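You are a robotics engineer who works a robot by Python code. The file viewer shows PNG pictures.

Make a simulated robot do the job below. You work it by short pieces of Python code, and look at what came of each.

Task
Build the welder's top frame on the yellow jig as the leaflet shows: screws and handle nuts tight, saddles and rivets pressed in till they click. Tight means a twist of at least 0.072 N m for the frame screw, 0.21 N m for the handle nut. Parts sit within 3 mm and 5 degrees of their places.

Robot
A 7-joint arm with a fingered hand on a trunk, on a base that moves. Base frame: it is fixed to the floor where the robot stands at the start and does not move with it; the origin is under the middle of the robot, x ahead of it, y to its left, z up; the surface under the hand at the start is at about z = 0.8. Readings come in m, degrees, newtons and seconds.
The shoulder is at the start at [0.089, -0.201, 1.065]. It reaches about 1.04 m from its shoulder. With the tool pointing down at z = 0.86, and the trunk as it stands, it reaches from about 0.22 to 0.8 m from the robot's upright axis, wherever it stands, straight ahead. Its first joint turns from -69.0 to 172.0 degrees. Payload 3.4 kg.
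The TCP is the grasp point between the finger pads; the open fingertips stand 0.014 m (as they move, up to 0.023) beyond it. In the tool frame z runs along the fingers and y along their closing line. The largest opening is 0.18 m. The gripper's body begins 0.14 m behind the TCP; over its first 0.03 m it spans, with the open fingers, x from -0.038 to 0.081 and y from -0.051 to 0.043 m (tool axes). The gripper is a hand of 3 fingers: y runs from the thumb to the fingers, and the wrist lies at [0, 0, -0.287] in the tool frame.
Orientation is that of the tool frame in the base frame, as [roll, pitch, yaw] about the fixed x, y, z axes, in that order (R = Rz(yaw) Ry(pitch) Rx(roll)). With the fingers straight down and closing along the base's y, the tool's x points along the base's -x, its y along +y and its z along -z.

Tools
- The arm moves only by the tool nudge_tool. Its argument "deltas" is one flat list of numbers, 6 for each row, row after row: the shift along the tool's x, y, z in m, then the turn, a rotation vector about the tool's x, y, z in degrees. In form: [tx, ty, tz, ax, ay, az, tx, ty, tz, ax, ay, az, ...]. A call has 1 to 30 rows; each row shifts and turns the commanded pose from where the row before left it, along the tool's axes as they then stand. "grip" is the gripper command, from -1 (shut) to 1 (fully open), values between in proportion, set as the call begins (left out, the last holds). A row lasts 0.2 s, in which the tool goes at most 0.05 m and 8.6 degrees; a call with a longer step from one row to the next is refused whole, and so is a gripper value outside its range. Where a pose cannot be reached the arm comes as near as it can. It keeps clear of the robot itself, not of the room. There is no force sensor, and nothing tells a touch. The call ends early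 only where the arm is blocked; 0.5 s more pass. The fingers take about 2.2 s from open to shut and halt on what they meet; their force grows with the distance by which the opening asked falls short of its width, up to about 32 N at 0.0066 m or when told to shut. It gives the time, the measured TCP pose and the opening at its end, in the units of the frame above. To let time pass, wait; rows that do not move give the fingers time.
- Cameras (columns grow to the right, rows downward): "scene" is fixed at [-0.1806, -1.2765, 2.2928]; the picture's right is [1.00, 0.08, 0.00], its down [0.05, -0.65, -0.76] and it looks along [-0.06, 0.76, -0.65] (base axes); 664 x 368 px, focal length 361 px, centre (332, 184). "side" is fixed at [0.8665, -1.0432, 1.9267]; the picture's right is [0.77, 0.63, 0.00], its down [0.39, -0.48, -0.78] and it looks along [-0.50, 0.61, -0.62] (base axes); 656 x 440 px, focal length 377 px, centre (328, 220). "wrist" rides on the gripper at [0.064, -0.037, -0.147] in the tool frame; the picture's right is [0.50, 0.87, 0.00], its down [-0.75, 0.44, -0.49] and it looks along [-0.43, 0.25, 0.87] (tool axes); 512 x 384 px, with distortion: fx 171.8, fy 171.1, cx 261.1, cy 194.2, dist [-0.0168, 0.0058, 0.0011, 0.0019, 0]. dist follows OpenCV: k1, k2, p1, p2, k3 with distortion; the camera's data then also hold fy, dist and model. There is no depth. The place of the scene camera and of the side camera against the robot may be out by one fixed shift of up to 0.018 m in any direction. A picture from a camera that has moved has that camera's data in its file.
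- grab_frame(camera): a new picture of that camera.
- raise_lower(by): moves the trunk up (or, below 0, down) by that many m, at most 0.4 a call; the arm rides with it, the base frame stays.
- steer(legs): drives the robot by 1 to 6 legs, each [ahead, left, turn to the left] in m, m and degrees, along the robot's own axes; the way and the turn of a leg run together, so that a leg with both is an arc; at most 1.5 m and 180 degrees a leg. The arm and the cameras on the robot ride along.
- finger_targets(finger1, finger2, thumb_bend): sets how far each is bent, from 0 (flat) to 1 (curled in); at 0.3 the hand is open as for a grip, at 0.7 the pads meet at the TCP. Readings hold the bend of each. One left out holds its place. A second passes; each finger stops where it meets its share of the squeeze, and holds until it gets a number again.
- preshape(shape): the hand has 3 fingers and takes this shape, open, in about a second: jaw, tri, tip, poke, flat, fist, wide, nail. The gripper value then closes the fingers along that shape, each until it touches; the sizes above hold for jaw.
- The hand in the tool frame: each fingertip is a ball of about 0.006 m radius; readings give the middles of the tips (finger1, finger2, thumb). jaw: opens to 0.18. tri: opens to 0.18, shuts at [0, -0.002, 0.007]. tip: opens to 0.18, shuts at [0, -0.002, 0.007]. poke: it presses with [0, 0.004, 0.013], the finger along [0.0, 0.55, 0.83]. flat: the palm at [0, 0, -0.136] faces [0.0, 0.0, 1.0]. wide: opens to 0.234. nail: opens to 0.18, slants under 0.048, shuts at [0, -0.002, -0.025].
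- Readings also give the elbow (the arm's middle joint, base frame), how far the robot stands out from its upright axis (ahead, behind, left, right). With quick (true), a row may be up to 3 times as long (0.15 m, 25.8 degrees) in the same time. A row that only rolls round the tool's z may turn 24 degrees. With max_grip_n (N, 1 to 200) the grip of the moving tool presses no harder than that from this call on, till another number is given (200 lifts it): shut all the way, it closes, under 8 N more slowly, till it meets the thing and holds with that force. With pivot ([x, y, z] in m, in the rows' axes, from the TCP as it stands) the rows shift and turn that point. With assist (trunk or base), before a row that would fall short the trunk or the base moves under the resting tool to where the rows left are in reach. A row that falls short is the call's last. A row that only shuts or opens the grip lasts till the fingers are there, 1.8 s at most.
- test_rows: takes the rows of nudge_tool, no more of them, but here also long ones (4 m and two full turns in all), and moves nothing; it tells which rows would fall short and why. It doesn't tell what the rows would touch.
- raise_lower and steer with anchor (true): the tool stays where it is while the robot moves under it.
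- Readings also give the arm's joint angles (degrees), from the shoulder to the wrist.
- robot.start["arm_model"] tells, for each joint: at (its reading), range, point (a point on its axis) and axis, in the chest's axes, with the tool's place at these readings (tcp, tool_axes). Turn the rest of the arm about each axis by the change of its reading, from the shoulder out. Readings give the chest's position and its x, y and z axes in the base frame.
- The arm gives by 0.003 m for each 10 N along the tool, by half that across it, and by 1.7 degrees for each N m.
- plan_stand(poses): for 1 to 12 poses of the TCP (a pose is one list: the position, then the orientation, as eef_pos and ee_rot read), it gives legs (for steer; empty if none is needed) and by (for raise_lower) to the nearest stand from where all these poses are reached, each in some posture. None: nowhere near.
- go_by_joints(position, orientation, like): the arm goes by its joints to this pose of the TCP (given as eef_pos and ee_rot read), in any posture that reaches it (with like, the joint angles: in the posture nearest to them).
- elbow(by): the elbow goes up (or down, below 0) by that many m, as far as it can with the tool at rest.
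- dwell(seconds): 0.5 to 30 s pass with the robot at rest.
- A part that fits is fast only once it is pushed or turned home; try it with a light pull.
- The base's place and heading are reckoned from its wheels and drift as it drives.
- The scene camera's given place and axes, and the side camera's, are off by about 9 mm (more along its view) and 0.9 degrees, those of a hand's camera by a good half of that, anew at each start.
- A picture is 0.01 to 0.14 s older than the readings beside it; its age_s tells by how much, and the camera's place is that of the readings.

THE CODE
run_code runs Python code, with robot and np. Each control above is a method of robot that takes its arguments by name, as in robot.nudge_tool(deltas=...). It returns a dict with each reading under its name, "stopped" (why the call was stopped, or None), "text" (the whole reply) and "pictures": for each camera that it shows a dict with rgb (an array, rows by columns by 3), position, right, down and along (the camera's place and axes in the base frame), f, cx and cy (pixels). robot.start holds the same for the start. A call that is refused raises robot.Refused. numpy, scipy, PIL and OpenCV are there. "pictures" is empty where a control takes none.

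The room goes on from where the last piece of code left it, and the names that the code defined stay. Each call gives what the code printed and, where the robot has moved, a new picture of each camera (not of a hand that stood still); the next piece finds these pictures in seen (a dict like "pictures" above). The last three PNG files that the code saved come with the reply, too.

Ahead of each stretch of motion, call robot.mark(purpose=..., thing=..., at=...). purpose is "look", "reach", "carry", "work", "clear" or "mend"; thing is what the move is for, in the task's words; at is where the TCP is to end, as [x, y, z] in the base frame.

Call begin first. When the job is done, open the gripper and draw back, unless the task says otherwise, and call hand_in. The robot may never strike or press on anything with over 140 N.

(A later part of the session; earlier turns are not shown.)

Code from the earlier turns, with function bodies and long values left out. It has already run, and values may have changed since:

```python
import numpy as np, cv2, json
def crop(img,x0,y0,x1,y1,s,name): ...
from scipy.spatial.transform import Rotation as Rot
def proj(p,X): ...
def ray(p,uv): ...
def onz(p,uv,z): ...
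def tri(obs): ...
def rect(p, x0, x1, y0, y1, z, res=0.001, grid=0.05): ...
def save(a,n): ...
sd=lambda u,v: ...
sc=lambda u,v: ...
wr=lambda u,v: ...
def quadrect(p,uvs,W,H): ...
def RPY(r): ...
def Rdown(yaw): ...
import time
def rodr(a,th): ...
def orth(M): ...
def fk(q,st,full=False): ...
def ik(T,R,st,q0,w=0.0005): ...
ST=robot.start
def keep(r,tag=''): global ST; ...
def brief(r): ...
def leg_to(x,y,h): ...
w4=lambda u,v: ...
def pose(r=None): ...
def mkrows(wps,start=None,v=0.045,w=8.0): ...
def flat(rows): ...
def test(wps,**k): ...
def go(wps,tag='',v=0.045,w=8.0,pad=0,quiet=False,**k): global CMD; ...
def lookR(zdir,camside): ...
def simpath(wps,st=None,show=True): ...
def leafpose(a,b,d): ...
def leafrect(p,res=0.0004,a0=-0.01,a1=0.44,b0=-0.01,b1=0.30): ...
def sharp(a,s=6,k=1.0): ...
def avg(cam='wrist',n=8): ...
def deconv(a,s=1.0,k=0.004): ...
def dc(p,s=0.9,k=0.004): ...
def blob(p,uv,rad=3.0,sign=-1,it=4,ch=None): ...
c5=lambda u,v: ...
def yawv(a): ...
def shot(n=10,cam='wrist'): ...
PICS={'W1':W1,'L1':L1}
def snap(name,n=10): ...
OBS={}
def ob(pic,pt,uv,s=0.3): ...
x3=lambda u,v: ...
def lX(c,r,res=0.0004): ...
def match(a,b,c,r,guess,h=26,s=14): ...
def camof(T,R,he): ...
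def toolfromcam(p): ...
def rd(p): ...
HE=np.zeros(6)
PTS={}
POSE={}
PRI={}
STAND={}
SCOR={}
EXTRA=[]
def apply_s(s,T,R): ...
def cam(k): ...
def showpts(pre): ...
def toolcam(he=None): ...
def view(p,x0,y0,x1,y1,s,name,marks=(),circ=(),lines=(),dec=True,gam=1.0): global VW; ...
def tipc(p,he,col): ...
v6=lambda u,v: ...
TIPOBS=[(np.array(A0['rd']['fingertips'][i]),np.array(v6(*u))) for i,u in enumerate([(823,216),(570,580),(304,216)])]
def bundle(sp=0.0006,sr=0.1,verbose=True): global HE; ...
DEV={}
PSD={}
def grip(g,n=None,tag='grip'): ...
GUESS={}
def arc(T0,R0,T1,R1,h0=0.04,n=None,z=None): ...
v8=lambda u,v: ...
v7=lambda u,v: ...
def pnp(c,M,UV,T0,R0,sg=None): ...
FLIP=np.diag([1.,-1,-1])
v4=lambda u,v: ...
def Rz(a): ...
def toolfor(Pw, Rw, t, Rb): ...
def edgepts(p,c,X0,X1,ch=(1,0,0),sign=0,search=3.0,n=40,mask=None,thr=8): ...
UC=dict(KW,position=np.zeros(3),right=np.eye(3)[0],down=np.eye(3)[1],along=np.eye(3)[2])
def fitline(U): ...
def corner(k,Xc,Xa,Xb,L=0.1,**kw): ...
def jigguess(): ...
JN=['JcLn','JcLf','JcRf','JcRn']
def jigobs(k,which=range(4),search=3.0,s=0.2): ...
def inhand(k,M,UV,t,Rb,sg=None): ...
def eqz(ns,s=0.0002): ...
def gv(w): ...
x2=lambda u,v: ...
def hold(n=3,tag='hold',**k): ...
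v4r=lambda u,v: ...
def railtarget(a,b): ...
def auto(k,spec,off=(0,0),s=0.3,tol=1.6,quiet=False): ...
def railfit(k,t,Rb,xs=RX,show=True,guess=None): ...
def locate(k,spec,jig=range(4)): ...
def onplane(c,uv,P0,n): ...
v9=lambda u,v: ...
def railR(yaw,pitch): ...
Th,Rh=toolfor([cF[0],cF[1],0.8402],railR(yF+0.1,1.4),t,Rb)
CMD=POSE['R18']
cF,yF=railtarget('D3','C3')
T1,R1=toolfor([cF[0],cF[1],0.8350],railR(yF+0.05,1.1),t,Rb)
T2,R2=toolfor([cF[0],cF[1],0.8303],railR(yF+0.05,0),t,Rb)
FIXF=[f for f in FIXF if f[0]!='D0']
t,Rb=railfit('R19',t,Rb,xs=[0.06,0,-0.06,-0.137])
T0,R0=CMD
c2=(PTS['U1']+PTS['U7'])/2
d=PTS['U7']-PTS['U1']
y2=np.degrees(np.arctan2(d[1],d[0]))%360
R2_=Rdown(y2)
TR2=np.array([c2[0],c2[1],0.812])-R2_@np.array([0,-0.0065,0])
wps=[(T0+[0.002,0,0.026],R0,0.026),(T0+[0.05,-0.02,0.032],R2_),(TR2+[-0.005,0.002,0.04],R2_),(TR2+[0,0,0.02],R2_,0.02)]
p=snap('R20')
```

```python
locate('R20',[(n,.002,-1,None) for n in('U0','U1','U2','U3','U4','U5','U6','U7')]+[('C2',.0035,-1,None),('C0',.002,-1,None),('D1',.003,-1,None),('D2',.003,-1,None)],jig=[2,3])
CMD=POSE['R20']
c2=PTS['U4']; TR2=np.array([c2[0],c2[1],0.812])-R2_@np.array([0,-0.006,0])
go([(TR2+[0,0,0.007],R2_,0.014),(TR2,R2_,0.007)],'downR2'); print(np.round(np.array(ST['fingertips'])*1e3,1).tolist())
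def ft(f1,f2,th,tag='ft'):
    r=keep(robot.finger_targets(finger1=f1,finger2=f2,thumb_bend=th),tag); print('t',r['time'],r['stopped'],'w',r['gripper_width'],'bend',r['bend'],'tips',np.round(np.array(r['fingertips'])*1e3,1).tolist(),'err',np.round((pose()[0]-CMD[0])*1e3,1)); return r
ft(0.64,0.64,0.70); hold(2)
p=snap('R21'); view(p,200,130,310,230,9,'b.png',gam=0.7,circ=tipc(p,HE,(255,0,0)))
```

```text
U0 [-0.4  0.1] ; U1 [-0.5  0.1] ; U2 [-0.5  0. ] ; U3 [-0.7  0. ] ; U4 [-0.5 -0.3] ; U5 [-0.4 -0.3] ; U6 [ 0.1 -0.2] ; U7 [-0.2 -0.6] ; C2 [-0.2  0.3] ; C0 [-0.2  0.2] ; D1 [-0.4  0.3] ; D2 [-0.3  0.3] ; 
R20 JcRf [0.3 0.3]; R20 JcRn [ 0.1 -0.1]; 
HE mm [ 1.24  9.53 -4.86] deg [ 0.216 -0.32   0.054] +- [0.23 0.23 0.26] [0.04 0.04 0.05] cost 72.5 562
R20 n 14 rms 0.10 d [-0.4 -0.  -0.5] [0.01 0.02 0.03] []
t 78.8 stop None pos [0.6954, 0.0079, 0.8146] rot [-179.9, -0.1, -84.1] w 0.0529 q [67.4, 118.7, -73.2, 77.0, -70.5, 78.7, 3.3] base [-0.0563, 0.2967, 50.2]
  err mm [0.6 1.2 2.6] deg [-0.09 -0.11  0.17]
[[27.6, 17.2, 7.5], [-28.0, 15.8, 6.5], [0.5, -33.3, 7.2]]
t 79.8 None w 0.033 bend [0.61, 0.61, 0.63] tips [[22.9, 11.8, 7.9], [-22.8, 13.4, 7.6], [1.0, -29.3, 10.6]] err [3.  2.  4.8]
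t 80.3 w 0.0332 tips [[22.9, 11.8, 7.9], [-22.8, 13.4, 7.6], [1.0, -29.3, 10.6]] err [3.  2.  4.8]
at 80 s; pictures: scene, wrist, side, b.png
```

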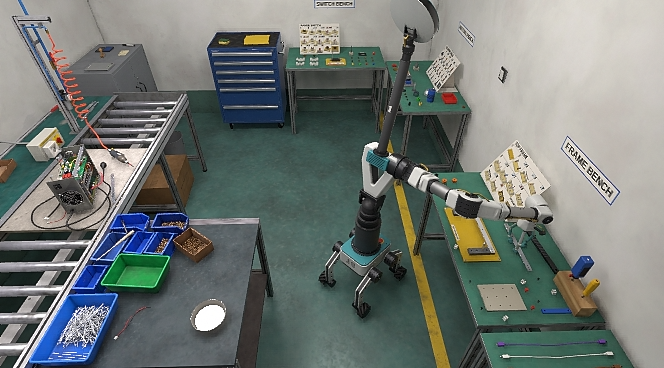

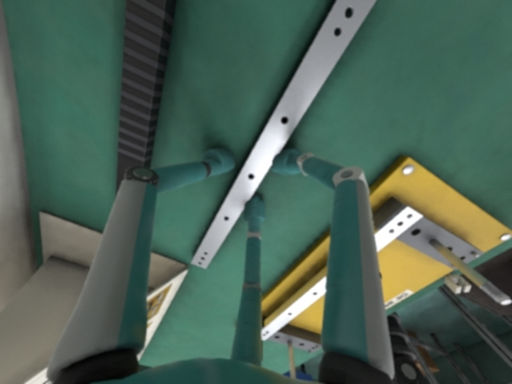

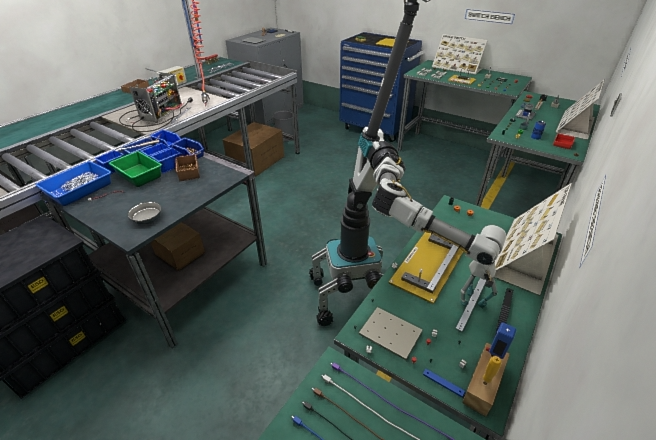

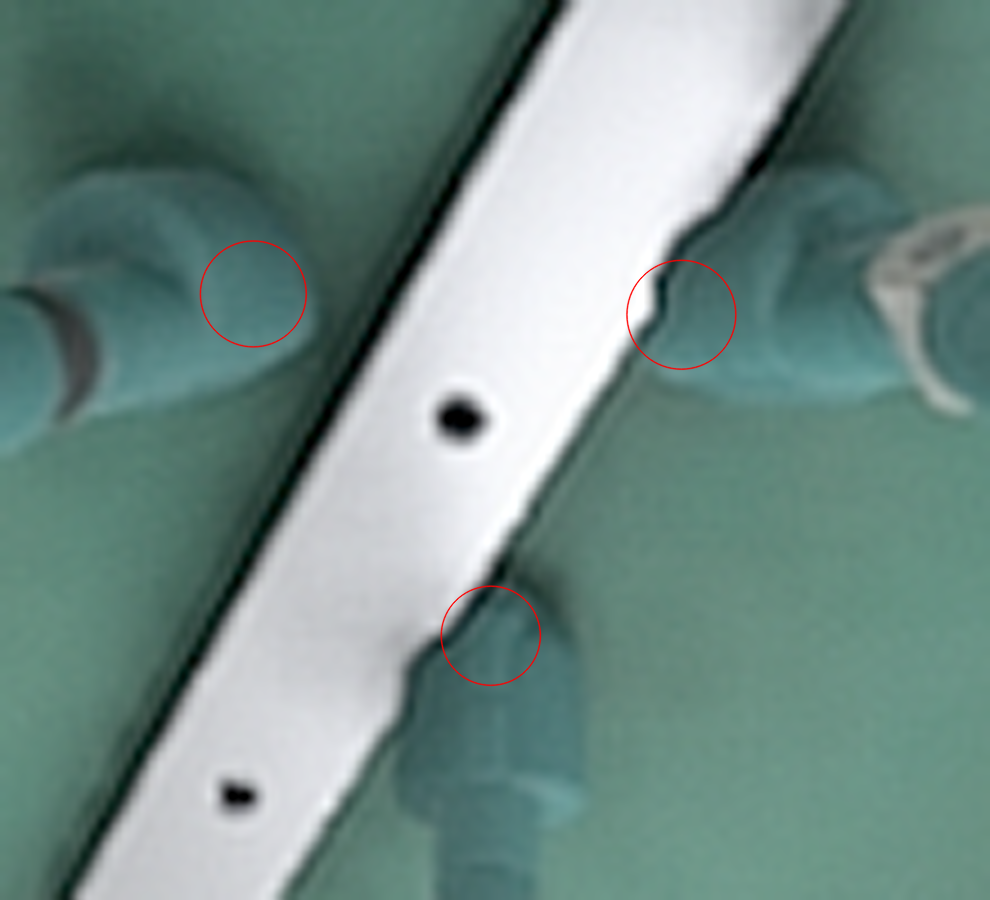

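```python
T0,R0=CMD
go([(T0+[0,0,0.0027],R0)],'easeR2'); print(np.round(np.array(ST['fingertips'])*1e3,1).tolist())
ft(0.64,0.64,0.70); hold(1)
p=snap('R22'); view(p,200,130,310,230,9,'b.png',gam=0.7,circ=tipc(p,HE,(255,0,0)))
```

```text
t 80.8 stop None pos [0.6977, 0.0086, 0.817] rot [-179.1, -0.1, -84.0] w 0.0333 q [67.6, 119.0, -73.1, 77.2, -70.6, 78.2, 3.4] base [-0.0563, 0.2967, 50.2]
  err mm [2.9 1.9 2.3] deg [-0.01 -0.91  0.27]
[[22.9, 11.8, 7.9], [-22.8, 13.4, 7.6], [1.0, -29.3, 10.6]]
t 81.9 None w 0.0201 bend [0.64, 0.65, 0.65] tips [[16.9, 9.8, 7.8], [-15.2, 10.2, 7.4], [-0.3, -20.8, 8.9]] err [1.1 0.8 1.1]
t 82.2 w 0.0201 tips [[16.9, 9.8, 7.8], [-15.2, 10.2, 7.4], [-0.3, -20.8, 8.9]] err [1.  0.8 1.1]
at 82 s; pictures: scene, wrist, side, b.png
```

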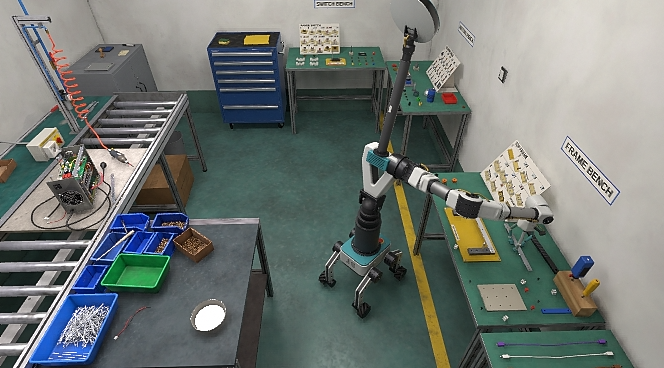

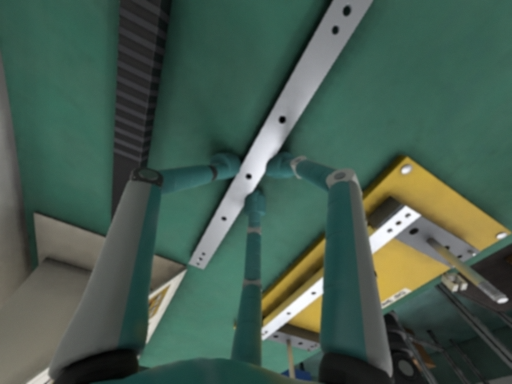

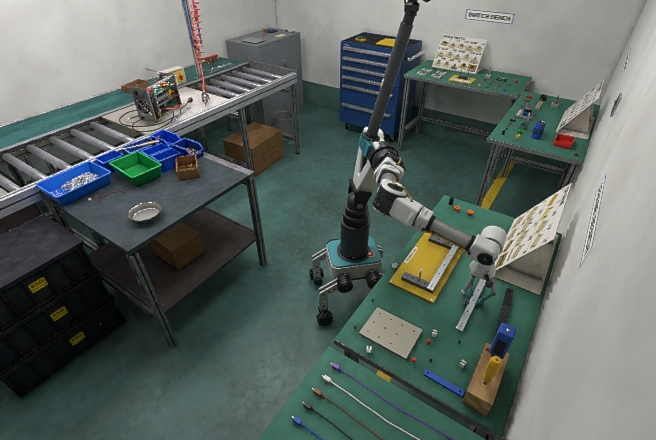

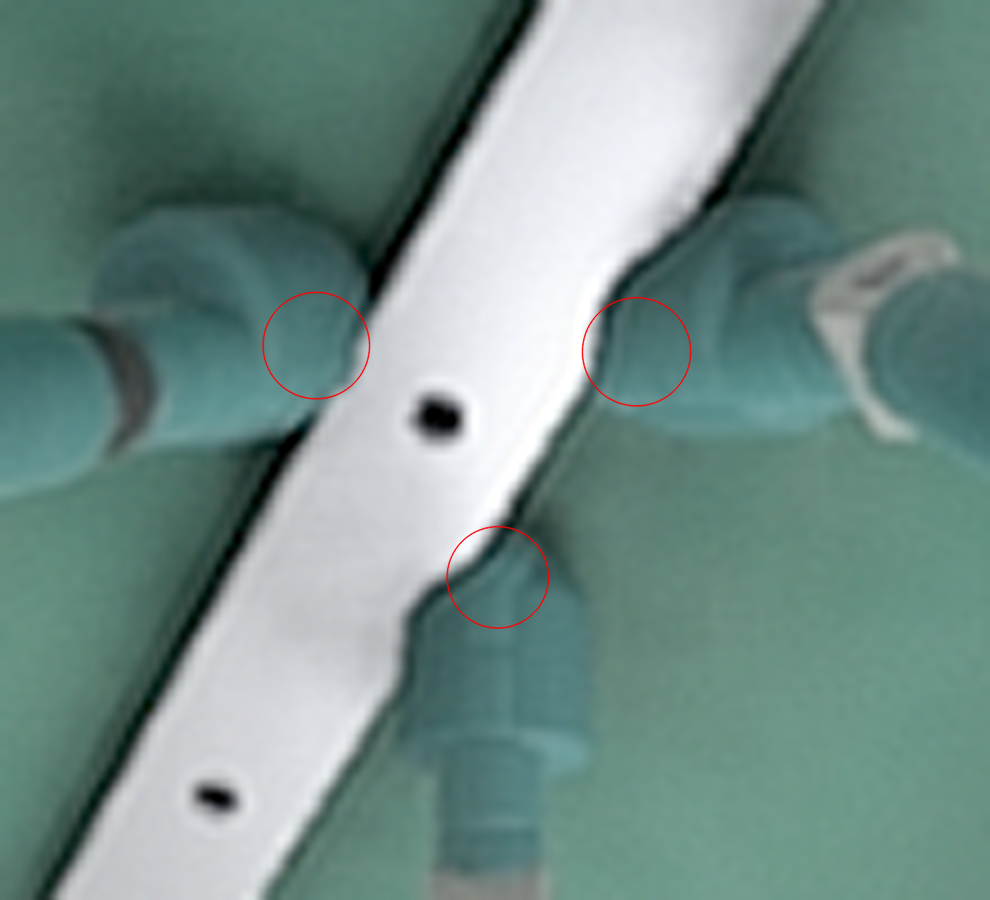

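```python
T0,R0=CMD
robot.mark(purpose='carry',thing='second rail',at=[0.432,0.078,0.834])
go([(T0+[0,0,0.018],R0,0.006)],'liftR2'); print(np.round(np.array(ST['fingertips'])*1e3,1).tolist())
p=snap('R23'); view(p,170,0,400,290,4,'b.png',gam=0.9)
```

```text
t 83.3 stop None pos [0.6951, 0.0078, 0.8322] rot [-179.8, -0.1, -83.9] w 0.02 q [66.5, 119.5, -70.6, 77.0, -70.3, 80.6, 3.3] base [-0.0563, 0.2967, 50.2]
  err mm [ 0.3  1.1 -0.5] deg [-0.08 -0.21  0.37]
[[17.7, 9.2, 7.8], [-15.2, 10.2, 7.4], [-0.3, -20.8, 8.9]]
at 83 s; pictures: scene, wrist, side, b.png
```

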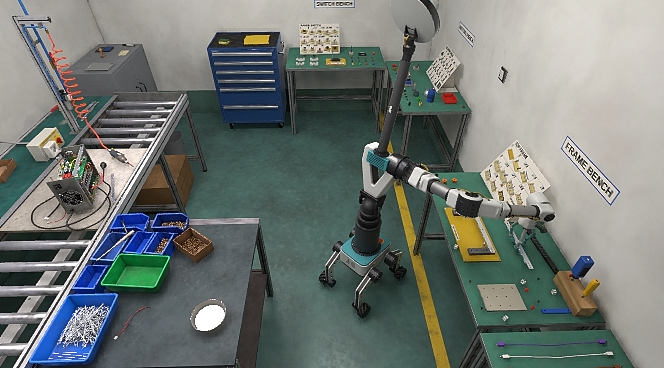

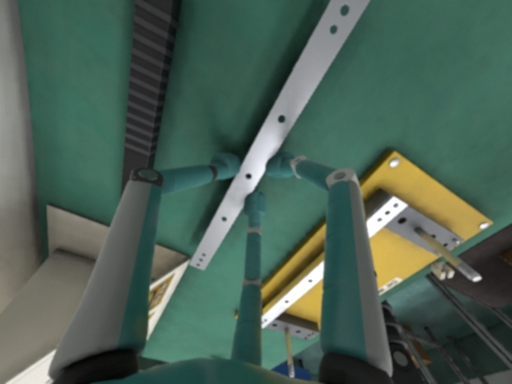

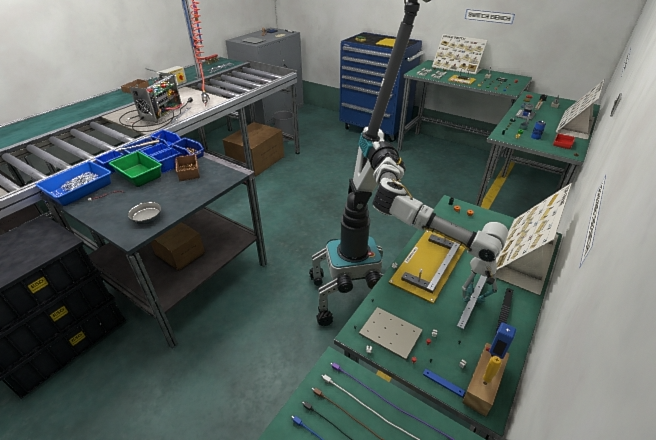

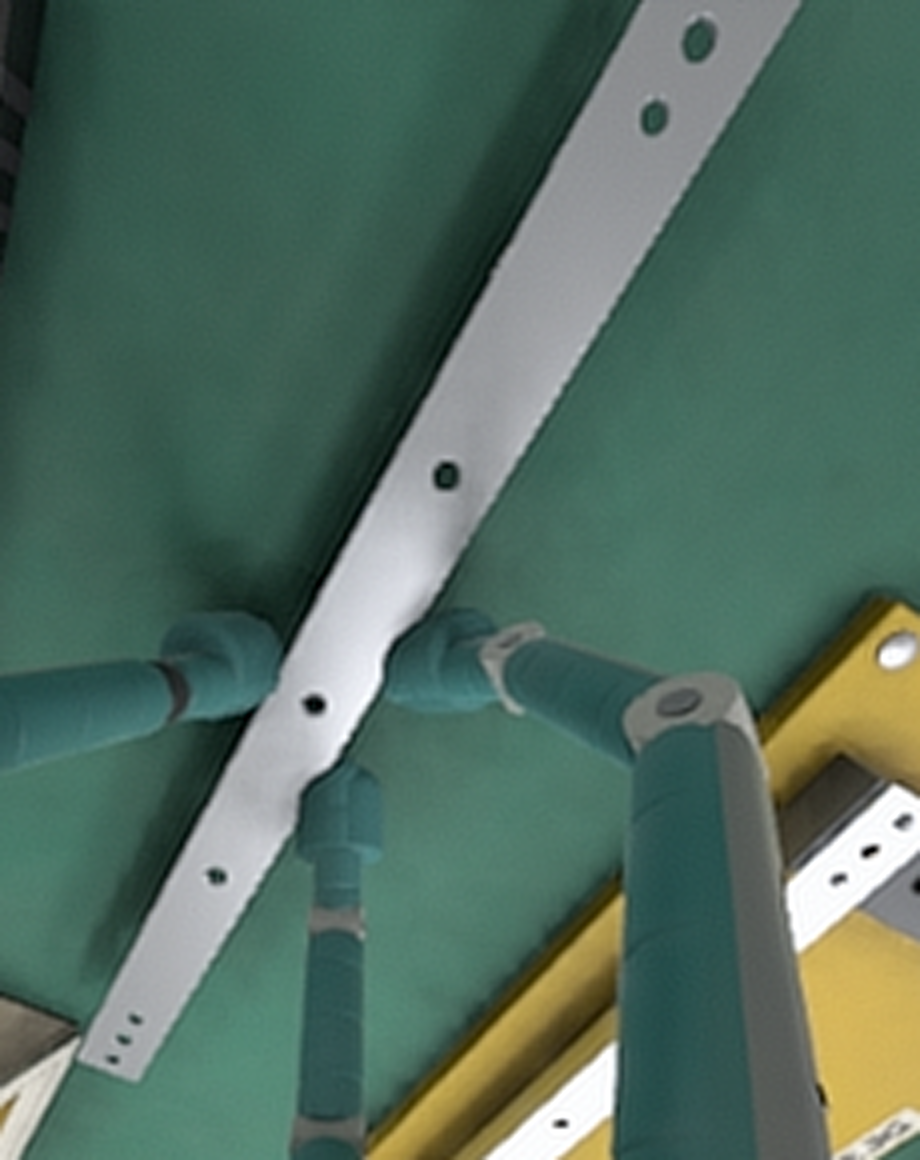

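```python
RX=[0.137,0.126,0.06,0,-0.06,-0.126,-0.137,-0.148]
t,Rb=railfit('R23',np.array([0,-0.005,0.004]),FLIP,guess=[v4r(*u) for u in [(699,40),(654,117),(446,476),(315,704),(217,876),(136,1019),(124,1039),(113,1059)]])
cN,yN=railtarget('D0','C0'); print(cN,yN,np.linalg.norm(PTS['D0']-PTS['C0']))
Th,Rh=toolfor([cN[0],cN[1],0.8425],railR(yN,1.3),t,Rb); T0,R0=CMD
wps=[(T0+[-0.02,0,0.03],R0,0.025),(np.array([0.60,0.04,0.912]),R0,0.035),(np.array([0.54,0.06,0.92]),Rh,0.035),(np.array([Th[0]+0.01,Th[1],0.918]),Rh,0.035),(Th+[0,0,0.05],Rh,0.025),(Th,Rh,0.017)]
simpath(wps); test(wps)
```

```text
res [0.1, -0.1, -21.2, 36.5, 0.0, 0.0, 1.1, -1.6, -11.0, 19.3, 3.3, -5.7, -0.1, 0.1]
in tool [60.  -3.9 21.6] [  0.91 -27.9    3.68]
world [704.5 -51.7 810.4] [  0.14  27.83 -87.66] ends [ 709.5 -172.7  746.5] [699.6  69.3 874.4]
[0.43737487 0.07822836 0.82788437] 276.1508938948453 0.27477811022031207
[ 66 120 -70  77 -70  82   3] 0.0
[ 67 129 -66  90 -68  85   9] 0.0
[ 62 134 -59 104 -73  87  19] 0.0
[ 52 135 -49 116 -81  91  33] 0.0
[ 50 137 -41 130 -76  92  48] 0.0
[ 47 134 -40 138 -77  89  58] 0.0
[ 43 129 -45 139 -83  85  64] 0.0
[ 43 129 -45 139 -83  85  64] 0.0
18 rows: every row is in reach
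fingertips at the last pose, as now bent (base frame): [[0.417, 0.121, 0.836], [0.411, 0.15, 0.821], [0.444, 0.14, 0.825]]
at 83 s; pictures: scene, wrist, side
```

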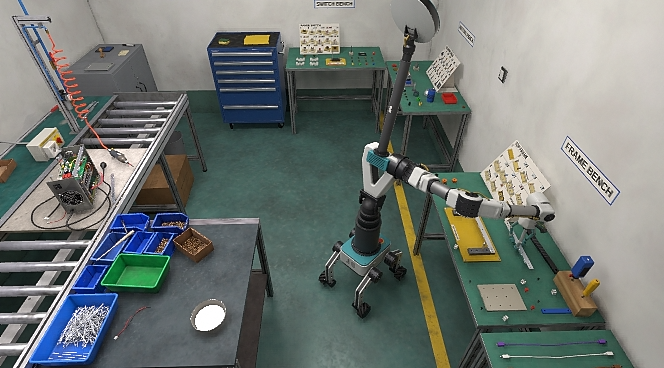

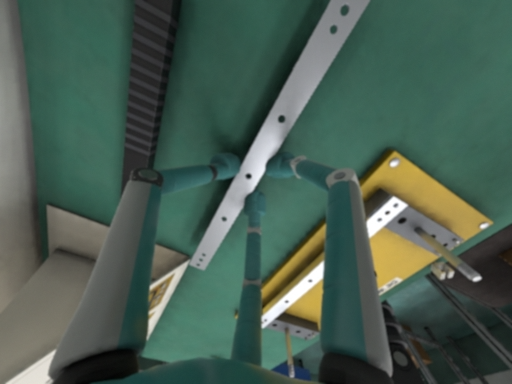

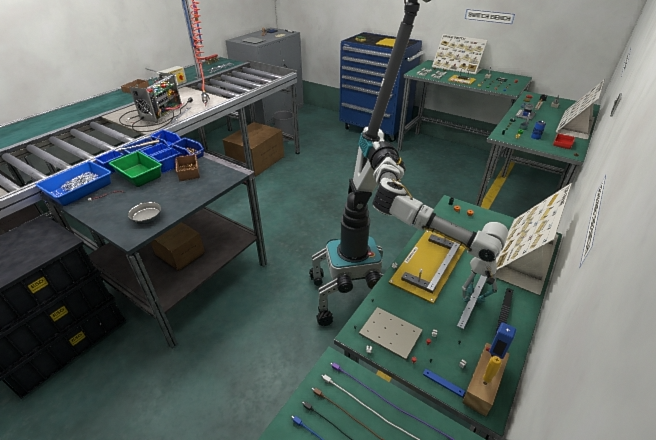

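```python
t,Rb=railfit('R23',np.array([0,-0.005,0.004]),FLIP,xs=RX,guess=[v4r(*u) for u in [(699,40),(654,117),(446,476),(315,704),(217,876),(136,1019),(124,1039),(113,1059)]])
assert np.linalg.norm(t-[0,-0.005,0.004])<0.004
Th,Rh=toolfor([cN[0],cN[1],0.843],railR(yN,1.3),t,Rb); T0,R0=CMD
wps=[(T0+[-0.02,0,0.03],R0,0.025),(np.array([0.60,0.04,0.912]),R0,0.035),(np.array([0.54,0.06,0.92]),Rh,0.035),(np.array([Th[0]+0.01,Th[1],0.918]),Rh,0.035),(Th+[0,0,0.05],Rh,0.025),(Th,Rh,0.017)]
o=simpath(wps); assert max(e for q,e in o)<0.002
go(wps,'carryR2'); print(np.round(np.array(ST['fingertips'])*1e3,1).tolist())
p=snap('R24'); view(p,0,0,512,384,3,'a.png',gam=0.9)
```

```text
res [-0.0, 0.0, -0.0, -0.0, -0.0, 0.0, 0.1, 0.1, 0.1, 0.0, 0.0, -0.0, -0.1, -0.0, -0.1, 0.0]
in tool [ 0.5 -5.7  5.1] [-0.   -0.84 -0.24]
world [700.1   7.7 826.9] [  0.12   0.75 -83.74] ends [ 715.1 -128.4  825.1] [685.2 143.9 828.7]
[ 66 120 -70  77 -70  82   3] 0.0
[ 67 126 -67  84 -69  84   6] 0.0
[ 68 132 -65  95 -67  86  11] 0.0
[ 71 139 -65 106 -66  86  16] 0.0
[ 75 147 -66 118 -65  85  19] 0.0
[ 89 147 -68 125 -72  94  25] 0.0
[ 90 147 -74 127 -76  91  26] 0.0
[ 91 147 -77 127 -78  89  26] 0.0
t 86.6 stop None pos [0.4318, 0.0794, 0.846] rot [179.9, 0.6, -84.1] w 0.02 q [94.7, 146.3, -76.6, 128.0, -78.8, 91.9, 27.1] base [-0.0563, 0.2967, 50.2]
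  err mm [ 0.2  1.4 -2.1] deg [ 0.13  0.11 -0.01]
[[16.4, 9.7, 7.2], [-15.2, 10.2, 7.4], [-0.3, -20.8, 8.9]]
at 87 s; pictures: scene, wrist, side, a.png
```

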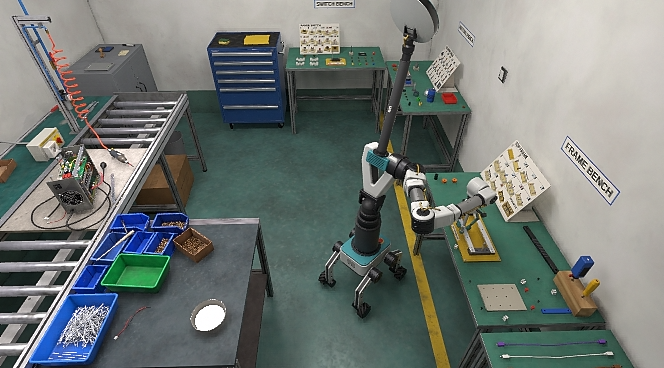

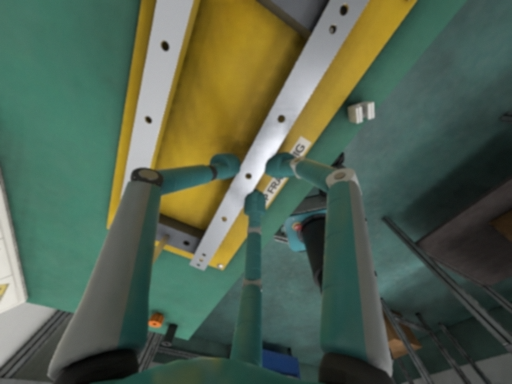

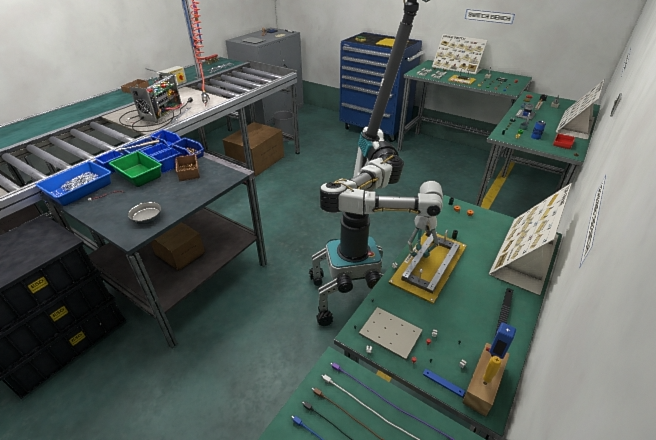

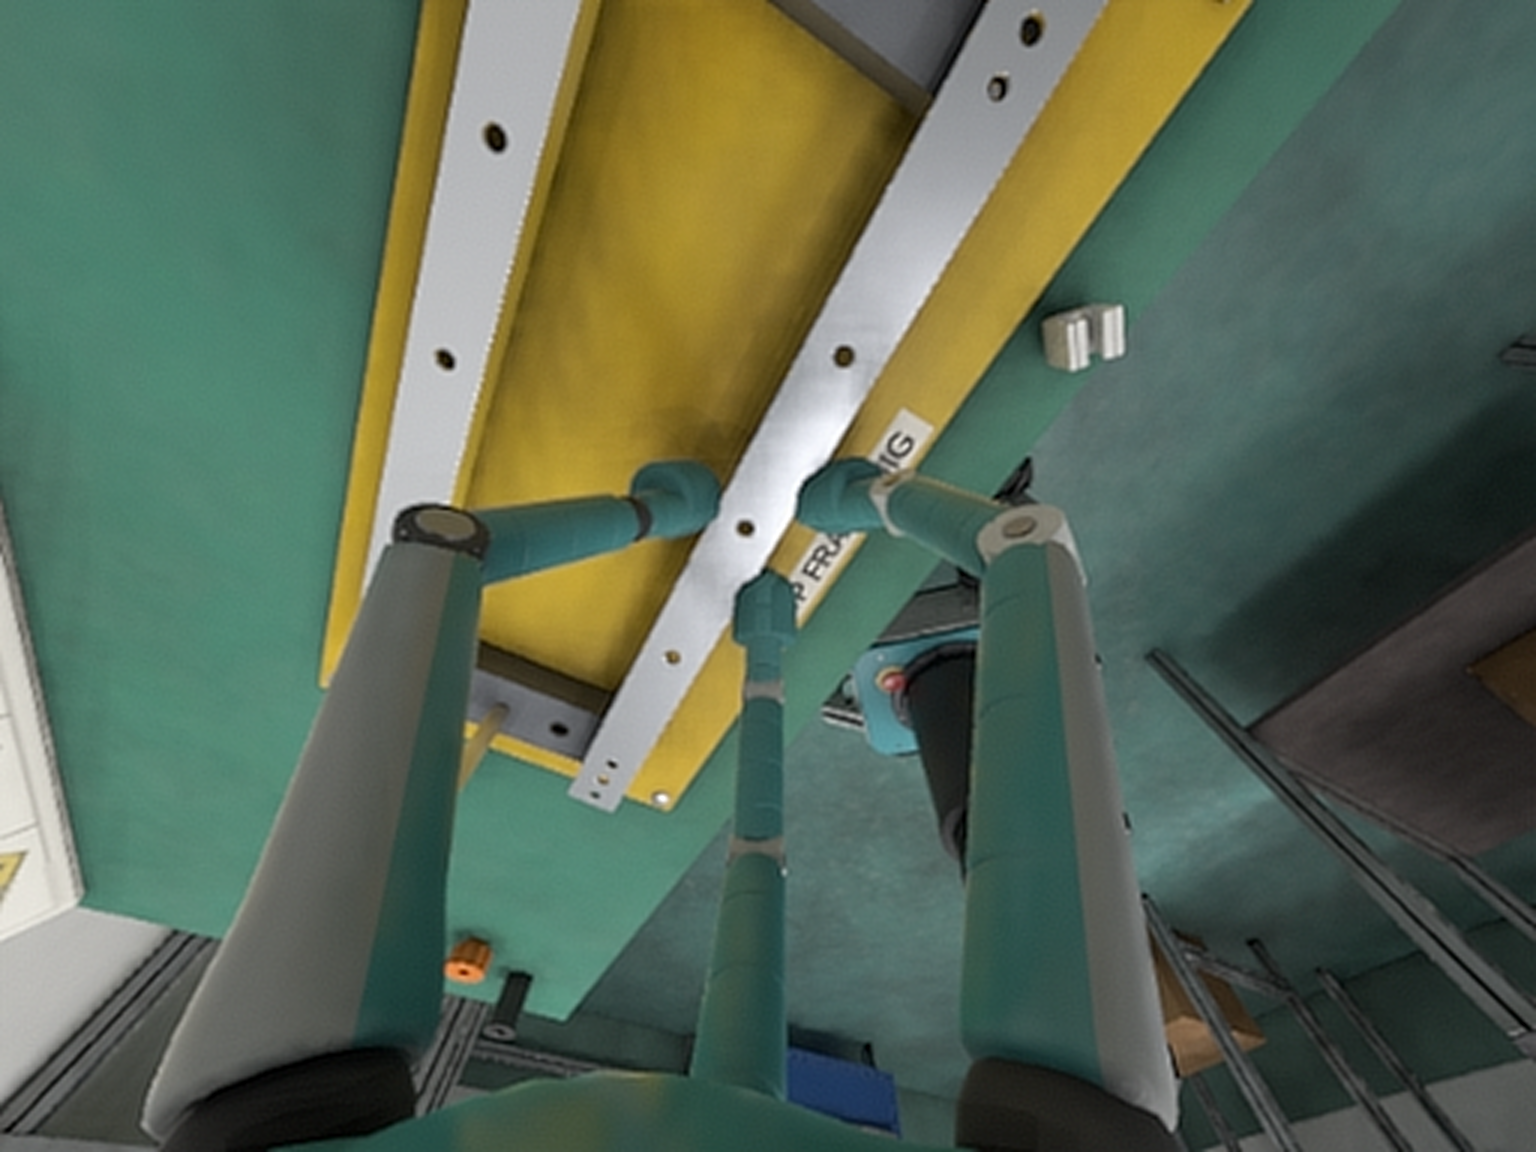

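```python
LOBS={}
def jiglines(k,search=3.0,s=0.2):
    c=cam(k); Q=[PTS[n] for n in JN]; msg=''
    for i in range(4):
        a,b=Q[i],Q[(i+1)%4]
        U=edgepts(PICS[k],c,a+(b-a)*0.01,b+(a-b)*0.01,search=search,n=70,sign=0,thr=12)
        if len(U)<10: continue
        # keep points with yellow on the inner side and no yellow outside
        im=PICS[k]['rgb'].astype(float); ctr=np.mean(Q,0); K=[]
        for u in U:
            X=onz(c,u,a[2]); n_=np.cross([0,0,1],b-a); n_/=np.linalg.norm(n_); n_*=np.sign(n_@(ctr-a)); dv=proj(c,X+n_*0.001)-u; dv/=np.linalg.norm(dv)
            pi=np.round(u+2.5*dv).astype(int); v=im[np.clip(pi[1],0,383),np.clip(pi[0],0,511)]
            if v[0]>110 and v[0]-v[2]>70: K.append(u)
        if len(K)<8: continue
        K=np.array(K); l,m=fitline(K); D_=np.array([ray(UC,u) for u in K]); D_=D_/D_[:,2:]; ok=np.abs(D_@l)*171<0.3
        if ok.sum()<8: continue
        D_=D_[ok]; D_[:,:2]-=np.outer(D_@l,l[:2]); e=D_[[0,-1]]
        if np.linalg.norm(e[0]-e[1])*171<15: continue
        LOBS[(k,JN[i],JN[(i+1)%4])]=(e,s); msg+='%s-%s:%d '%(JN[i],JN[(i+1)%4],ok.sum())
    return msg
def lineres(c,A,B,e):
    Rc=np.array([c['right'],c['down'],c['along']]); l=np.cross(Rc@(A-c['position']),Rc@(B-c['position'])); return e@l/np.linalg.norm(l[:2])*171
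def bundle(sp=0.0006,sr=0.1,verbose=True):
    global HE
    cnt={}
    for (k,n) in OBS: cnt.setdefault(n,[]).append(k)
    names=[n for n in cnt if len(cnt[n])>=2 or n in PRI]; ns_=set(names)
    pics=[k for k in PICS if any((k,n) in OBS for n in names) or any(l[0]==k for l in LOBS)]
    stands=sorted({STAND.get(k,'A') for k in pics}-{'A'})
    base={k:rd(PICS[k]) for k in pics}
    for n in names:
        if n not in PTS:
            PTS[n]=np.array(PRI[n][0],float) if n in PRI else tri([(cam(k),OBS[(k,n)][0]) for k in cnt[n]])[0]
    ip={k:6+6*i for i,k in enumerate(pics)}; o=6+6*len(pics); isd={s:o+6*i for i,s in enumerate(stands)}; o+=6*len(stands); iq={n:o+3*i for i,n in enumerate(names)}
    x0=np.zeros(o+3*len(names)); x0[:6]=HE
    for s in stands: x0[isd[s]:isd[s]+6]=SCOR.get(s,np.zeros(6))
    for n in names: x0[iq[n]:iq[n]+3]=PTS[n]
    for k in pics: x0[ip[k]:ip[k]+6]=DEV.get(k,np.zeros(6))
    by={k:[n for n in names if (k,n) in OBS] for k in pics}; LB={k:[l for l in LOBS if l[0]==k] for k in pics}
    UV={k:np.array([OBS[(k,n)][0] for n in by[k]]).reshape(-1,2) for k in pics}; SG={k:np.array([OBS[(k,n)][1] for n in by[k]])[:,None] for k in pics}
    IX={k:np.array([[iq[n],iq[n]+1,iq[n]+2] for n in by[k]],int).reshape(-1,3) for k in pics}
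    def tp(x,k):
        T,R=base[k]; s=STAND.get(k,'A')
        if s!='A': T,R=apply_s(x[isd[s]:isd[s]+6],T,R)
        d=x[ip[k]:ip[k]+6]; return T+d[:3],Rot.from_rotvec(d[3:]).as_matrix()@R
    hub=lambda e,n_:e*np.sqrt(np.where(n_>2,(4*n_-4)/n_**2,1))
    def lres(x,k,c): return [lineres(c,x[iq[l[1]]:iq[l[1]]+3],x[iq[l[2]]:iq[l[2]]+3],LOBS[l][0]) for l in LB[k]]
    blocks=[(lambda x:np.r_[x[:3]/0.006,x[3:6]/np.radians(0.6),np.concatenate([(proj(toolcam(x[:6]),t)-u)/1.5 for t,u in TIPOBS])],list(range(6)))]
    def picblock(k):
        def g(x):
            d=x[ip[k]:ip[k]+6]; c=camof(*tp(x,k),x[:6]); e=(proj(c,x[IX[k]])-UV[k])/SG[k]; w_=PICS[k].get('loose',1)
            out=[d[:3]/sp/w_,d[3:]/np.radians(sr)/w_,hub(e,np.linalg.norm(e,axis=1,keepdims=True)+1e-9).ravel()]
            for l,e in zip(LB[k],lres(x,k,c)): e=e/LOBS[l][1]; out.append(hub(e,np.abs(e)+1e-9))
            return np.concatenate(out)
        s=STAND.get(k,'A')
        return g,sorted(set(list(range(6))+list(range(ip[k],ip[k]+6))+(list(range(isd[s],isd[s]+6)) if s!='A' else [])+IX[k].ravel().tolist()+[iq[n]+j for l in LB[k] for n in l[1:] for j in range(3)]))
    blocks+=[picblock(k) for k in pics]
    for s in stands: blocks.append((lambda x,s=s:x[isd[s]:isd[s]+6]/np.array([.02,.02,.001,.001,.001,.03]),list(range(isd[s],isd[s]+6))))
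    for n in names:
        if n in PRI: blocks.append((lambda x,n=n:(x[iq[n]:iq[n]+3]-PRI[n][0])/PRI[n][1],[iq[n],iq[n]+1,iq[n]+2]))
    for ns,g in EXTRA:
        if all(n in iq for n in ns): blocks.append((lambda x,ns=ns,g=g:np.atleast_1d(g(*[x[iq[n]:iq[n]+3] for n in ns])),[iq[n]+j for n in ns for j in range(3)]))
    x=x0.copy()
    for it in range(10):
        H=np.eye(len(x))*1e-3; gr=np.zeros(len(x)); cost=0; m=0
        for g,ix in blocks:
            r0=g(x); J=np.zeros((len(r0),len(ix)))
            for j,i in enumerate(ix):
                x[i]+=1e-6; J[:,j]=(g(x)-r0)/1e-6; x[i]-=1e-6
            H[np.ix_(ix,ix)]+=J.T@J; gr[ix]+=J.T@r0; cost+=r0@r0/2; m+=len(r0)
        dx=-np.linalg.solve(H,gr); x+=dx*(1 if it<6 else 0.5)
        if np.abs(dx).max()<5e-5: break
    HE=x[:6].copy(); sd_=np.sqrt(np.diag(np.linalg.inv(H)))
    for n in names: PTS[n]=x[iq[n]:iq[n]+3].copy(); PSD[n]=sd_[iq[n]:iq[n]+3]
    for k in pics: POSE[k]=tp(x,k); DEV[k]=x[ip[k]:ip[k]+6].copy()
    for s_ in stands: SCOR[s_]=x[isd[s_]:isd[s_]+6].copy()
    if verbose:
        print('HE',np.round(HE[:3]*1e3,2),np.round(np.degrees(HE[3:]),3),'cost',round(cost,1),m-len(x),*[(s_,np.round(SCOR[s_][:3]*1e3,1).tolist(),np.round(np.degrees(SCOR[s_][3:]),2).tolist()) for s_ in stands[-1:]])
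        for k in pics[:] if verbose is True else [k for k in pics if k in verbose]:
            e=proj(cam(k),x[IX[k]])-UV[k]; d=x[ip[k]:ip[k]+6]; le=lres(x,k,cam(k))
            print(k,'n',len(e),'rms %.2f'%np.sqrt((e**2).mean() if len(e) else 0),'d',np.round(d[:3]*1e3,1),np.round(np.degrees(d[3:]),2),'sd',np.round(sd_[ip[k]:ip[k]+3]*1e3,1),[(n,np.round(q,1).tolist()) for n,q in zip(by[k],e) if np.abs(q).max()>0.6],'lines',np.round(le,1).tolist())
for k in PICS:
    if k in POSE and k not in('L1',): jiglines(k)
print(jiglines('R24'))
P_=PICS['R24']
c=cam('R19')
for n,xx in [('Fr',0.06),('Fm',0),('Fl',-0.06)]: GUESS[n]=np.array([.5403,.0901,.830])+yawv(276.08)*xx
auto('R19',[(n,.002,-1,[0,0,1]) for n in('Fr','Fm','Fl')]); auto('R20',[(n,.002,-1,[0,0,1]) for n in('Fm','Fl')]); auto('R24',[(n,.002,-1,[0,0,1]) for n in('Fr','Fm')]+[('D1',.003,-1,None),('S1',.002,-1,None)]); jigobs('R24',[0])
eqz(['Fr','Fm','Fl'])
t0=time.time(); bundle(verbose=['R19','R20','R24']); print(time.time()-t0); showpts(('F','C0','D0','Cn','Dn','Jc'))
t,Rb=railfit('R24',t,Rb,xs=[0.137,0.06,0,-0.06,-0.126,-0.148])
```

```text
JcLn-JcLf:24 JcLf-JcRf:48 JcRn-JcLn:38 
Fr [-0.1  0. ] ; Fm [-0.  0.] ; Fl [-0.   0.1] ; 
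Fm [ 0.1 -0. ] ; Fl [0.1 0. ] ; 
Fr [-0.5  0.7] ; Fm [-0.3  0.4] ; D1 [-0.6 -0. ] ; S1 [0.5 3.1] X; 
R24 JcLn [-0.5 -0. ]; 
HE [ 1.23  9.51 -4.76] [ 0.219 -0.315  0.065] cost 91.4 729
R19 n 14 rms 0.12 d [0.3 0.5 0.6] [-0.04 -0.02 -0.01] sd [0.2 0.2 0.2] [] lines [[-0.0, -0.1], [-0.1, 0.0], [-0.0, 0.0]]
R20 n 16 rms 0.10 d [-0.5 -0.  -0.5] [0.04 0.03 0.02] sd [0.3 0.3 0.2] [] lines [[-0.2, 0.1], [0.0, -0.1], [0.1, 0.0]]
R24 n 4 rms 0.05 d [-0.2 -0.7  0.4] [-0.05 -0.01  0.05] sd [0.2 0.3 0.2] [] lines [[-0.1, -0.1], [0.1, 0.1], [0.0, 0.1]]
2.5547194480895996
JcLn [370.  262.8 809.5]
JcLf [554.  281.8 809.8]
JcRn [ 409.6 -114.5  809.8]
JcRf [593.1 -95.7 809.9]
C0 [452.2 -58.3 827.9]
D0 [422.7 214.8 827.8]
Dno [420.6 226.3 832. ]
Dni [422.5 204.  832. ]
Cno [453.9 -68.9 833.7]
Cni [451.4 -47.2 833.7]
Fr [546.8  30.4 830.2]
Fm [540.3  90.  830.2]
Fl [534.  149.6 830.2]
res [-0.0, -0.0, -0.0, 0.0, 0.1, 0.1, 0.0, -0.1, -0.0, 0.0, -0.0, -0.0]
in tool [ 0.4 -5.9  5.2] [-0.   -0.84 -0.39]
world [437.2  78.5 841.7] [ -0.13   1.44 -83.64] ends [452.4 -57.6 838.3] [422.  214.6 845.1]
at 87 s; pictures: none, as the robot has not moved
```

```python
CMD=POSE['R24']; cN=np.array([.4373,.0783]); yN=276.31
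T1,R1=toolfor([cN[0],cN[1],0.8355],railR(yN,1.2),t,Rb)
go([(T1,R1,0.0025)],'insR2')
p=snap('R25')
FIXN=[(n,.002,-1,[0,0,1]) for n in('Fr','Fm','Fl')]+[('D1',.003,-1,None)]
def locate(k,spec,jig=range(4)):
    auto(k,spec); print(jiglines(k)); bundle(verbose=[k])
locate('R25',FIXN); t,Rb=railfit('R25',t,Rb,xs=[0.137,0.06,0,-0.06,-0.126,-0.148])
save(np.hstack([view(p,290,0,370,80,8,None,gam=0.8),view(p,175,220,255,300,8,None,gam=0.8)]),'a.png')
```

```text
t 87.6 stop None pos [0.4308, 0.0797, 0.8413] rot [-179.7, 0.1, -84.0] w 0.02 q [94.7, 146.3, -77.3, 128.6, -79.8, 91.1, 27.6] base [-0.0563, 0.2967, 50.2]
  err mm [-0.6  1.6  0.6] deg [-0.23 -0.33  0.08]
Fr [1.  1.8] ; Fm [0.9 1.3] ; Fl [ 2.5 -0.2] ; D1 [0.3 0.7] ; 
JcLn-JcLf:24 JcLf-JcRf:47 JcRn-JcLn:37 
HE [ 1.26  9.5  -4.78] [ 0.222 -0.322  0.075] cost 103.4 743
R25 n 4 rms 0.52 d [ 0.9 -0.4 -0. ] [-0.03 -0.05  0.01] sd [0.2 0.3 0.2] [('Fl', [-1.2, 0.9])] lines [[-0.0, -0.2], [0.0, -0.0], [-0.0, 0.1]]
res [-0.0, -0.0, -0.0, -0.0, 0.1, 0.0, -0.0, -0.0, -0.0, 0.1, 0.0, -0.1]
in tool [ 0.5 -5.9  5.2] [-0.   -0.85 -0.34]
world [437.8  78.7 836.5] [  0.36   0.93 -83.67] ends [452.9 -57.4 834.2] [422.7 214.9 838.7]
at 88 s; pictures: scene, wrist, side, a.png
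```

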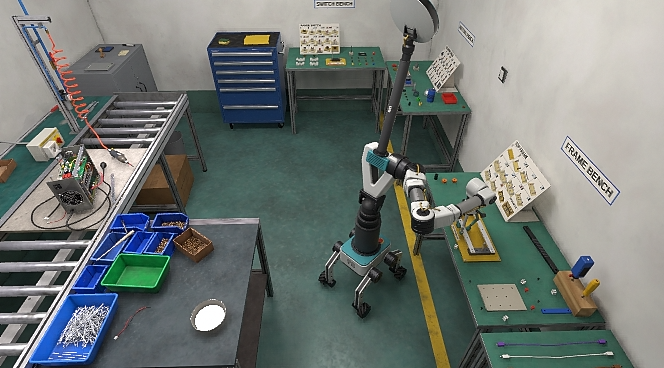

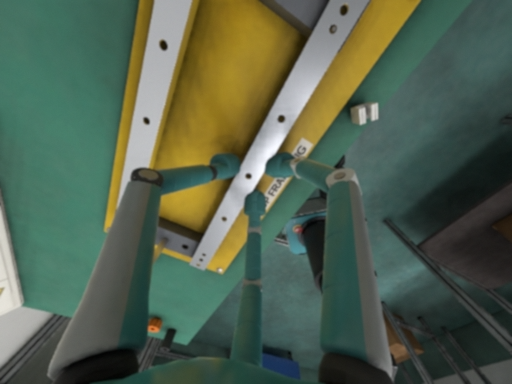

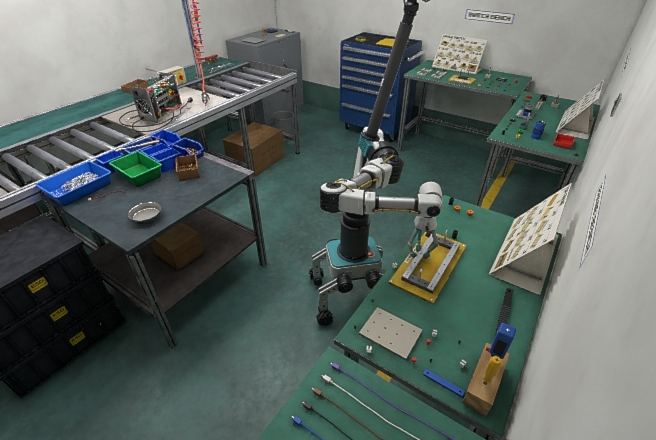

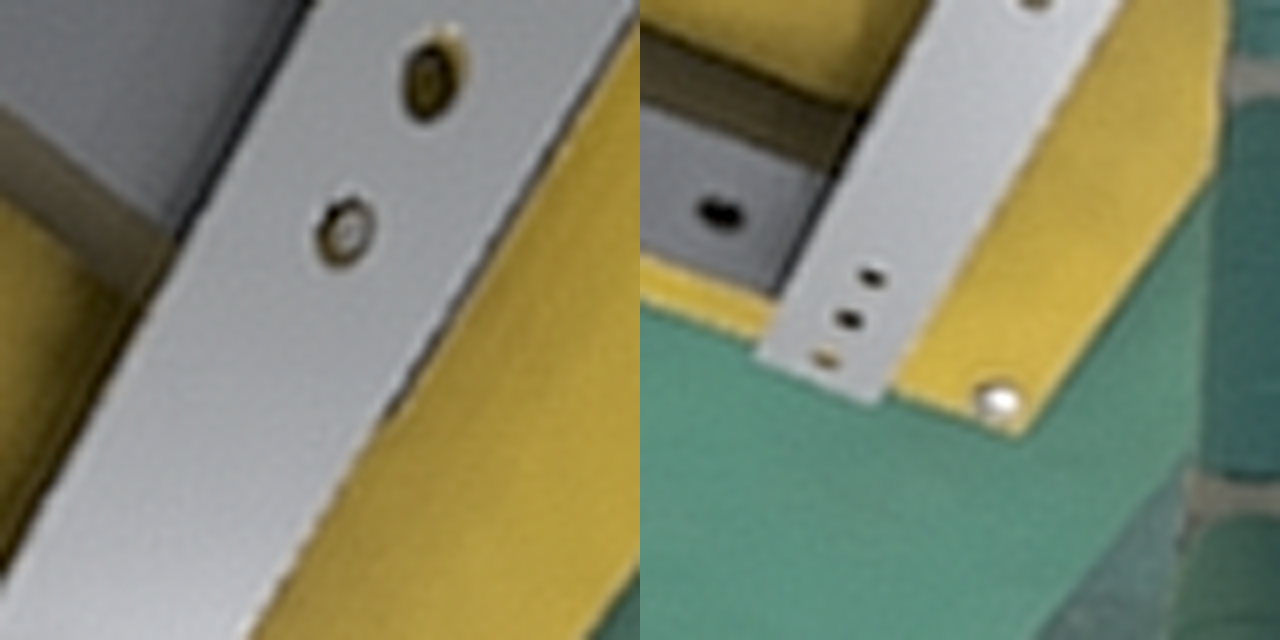

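```python
del OBS[('R25','Fl')]
CMD=POSE['R25']
T2,R2=toolfor([cN[0],cN[1],0.8298],railR(yN,0),t,Rb)
go([(T2,R2,0.0024)],'insR2')
p=snap('R26')
FIXN=[(n,.002,-1,[0,0,1]) for n in('Fr','Fm')]+[('D1',.003,-1,None)]
locate('R26',FIXN); t,Rb=railfit('R26',t,Rb,xs=[0.137,0.06,0,-0.06,-0.137])
save(np.hstack([view(p,290,0,370,80,8,None,gam=0.8),view(p,175,220,255,300,8,None,gam=0.8)]),'a.png')
```

```text
t 88.7 stop None pos [0.4323, 0.0784, 0.8353] rot [179.7, -0.9, -84.0] w 0.02 q [94.9, 145.5, -78.2, 128.8, -81.1, 91.5, 28.5] base [-0.0563, 0.2967, 50.2]
  err mm [1.  0.2 0.3] deg [-0.08  0.3   0.03]
Fr [-1.  -0.7] ; Fm [-0.8 -0.4] ; D1 [-0.7 -0.2] ; 
JcLn-JcLf:33 JcLf-JcRf:47 JcRn-JcLn:38 
HE [ 1.26  9.53 -4.74] [ 0.223 -0.323  0.075] cost 95.2 753
R26 n 3 rms 0.08 d [-0.6 -0.1  0.1] [-0.01 -0.03 -0.01] sd [0.2 0.3 0.2] [] lines [[-0.1, -0.0], [0.1, 0.0], [0.0, 0.1]]
res [-0.0, -0.0, -0.0, 0.1, 0.1, 0.0, 0.0, -0.0, -0.1, 0.0]
in tool [ 0.4 -5.9  5. ] [-0.   -0.81 -0.22]
world [437.3  78.2 830.2] [ -0.32   0.   -83.8 ] ends [452.1 -58.  830.2] [422.5 214.4 830.2]
at 89 s; pictures: scene, wrist, side, a.png
```

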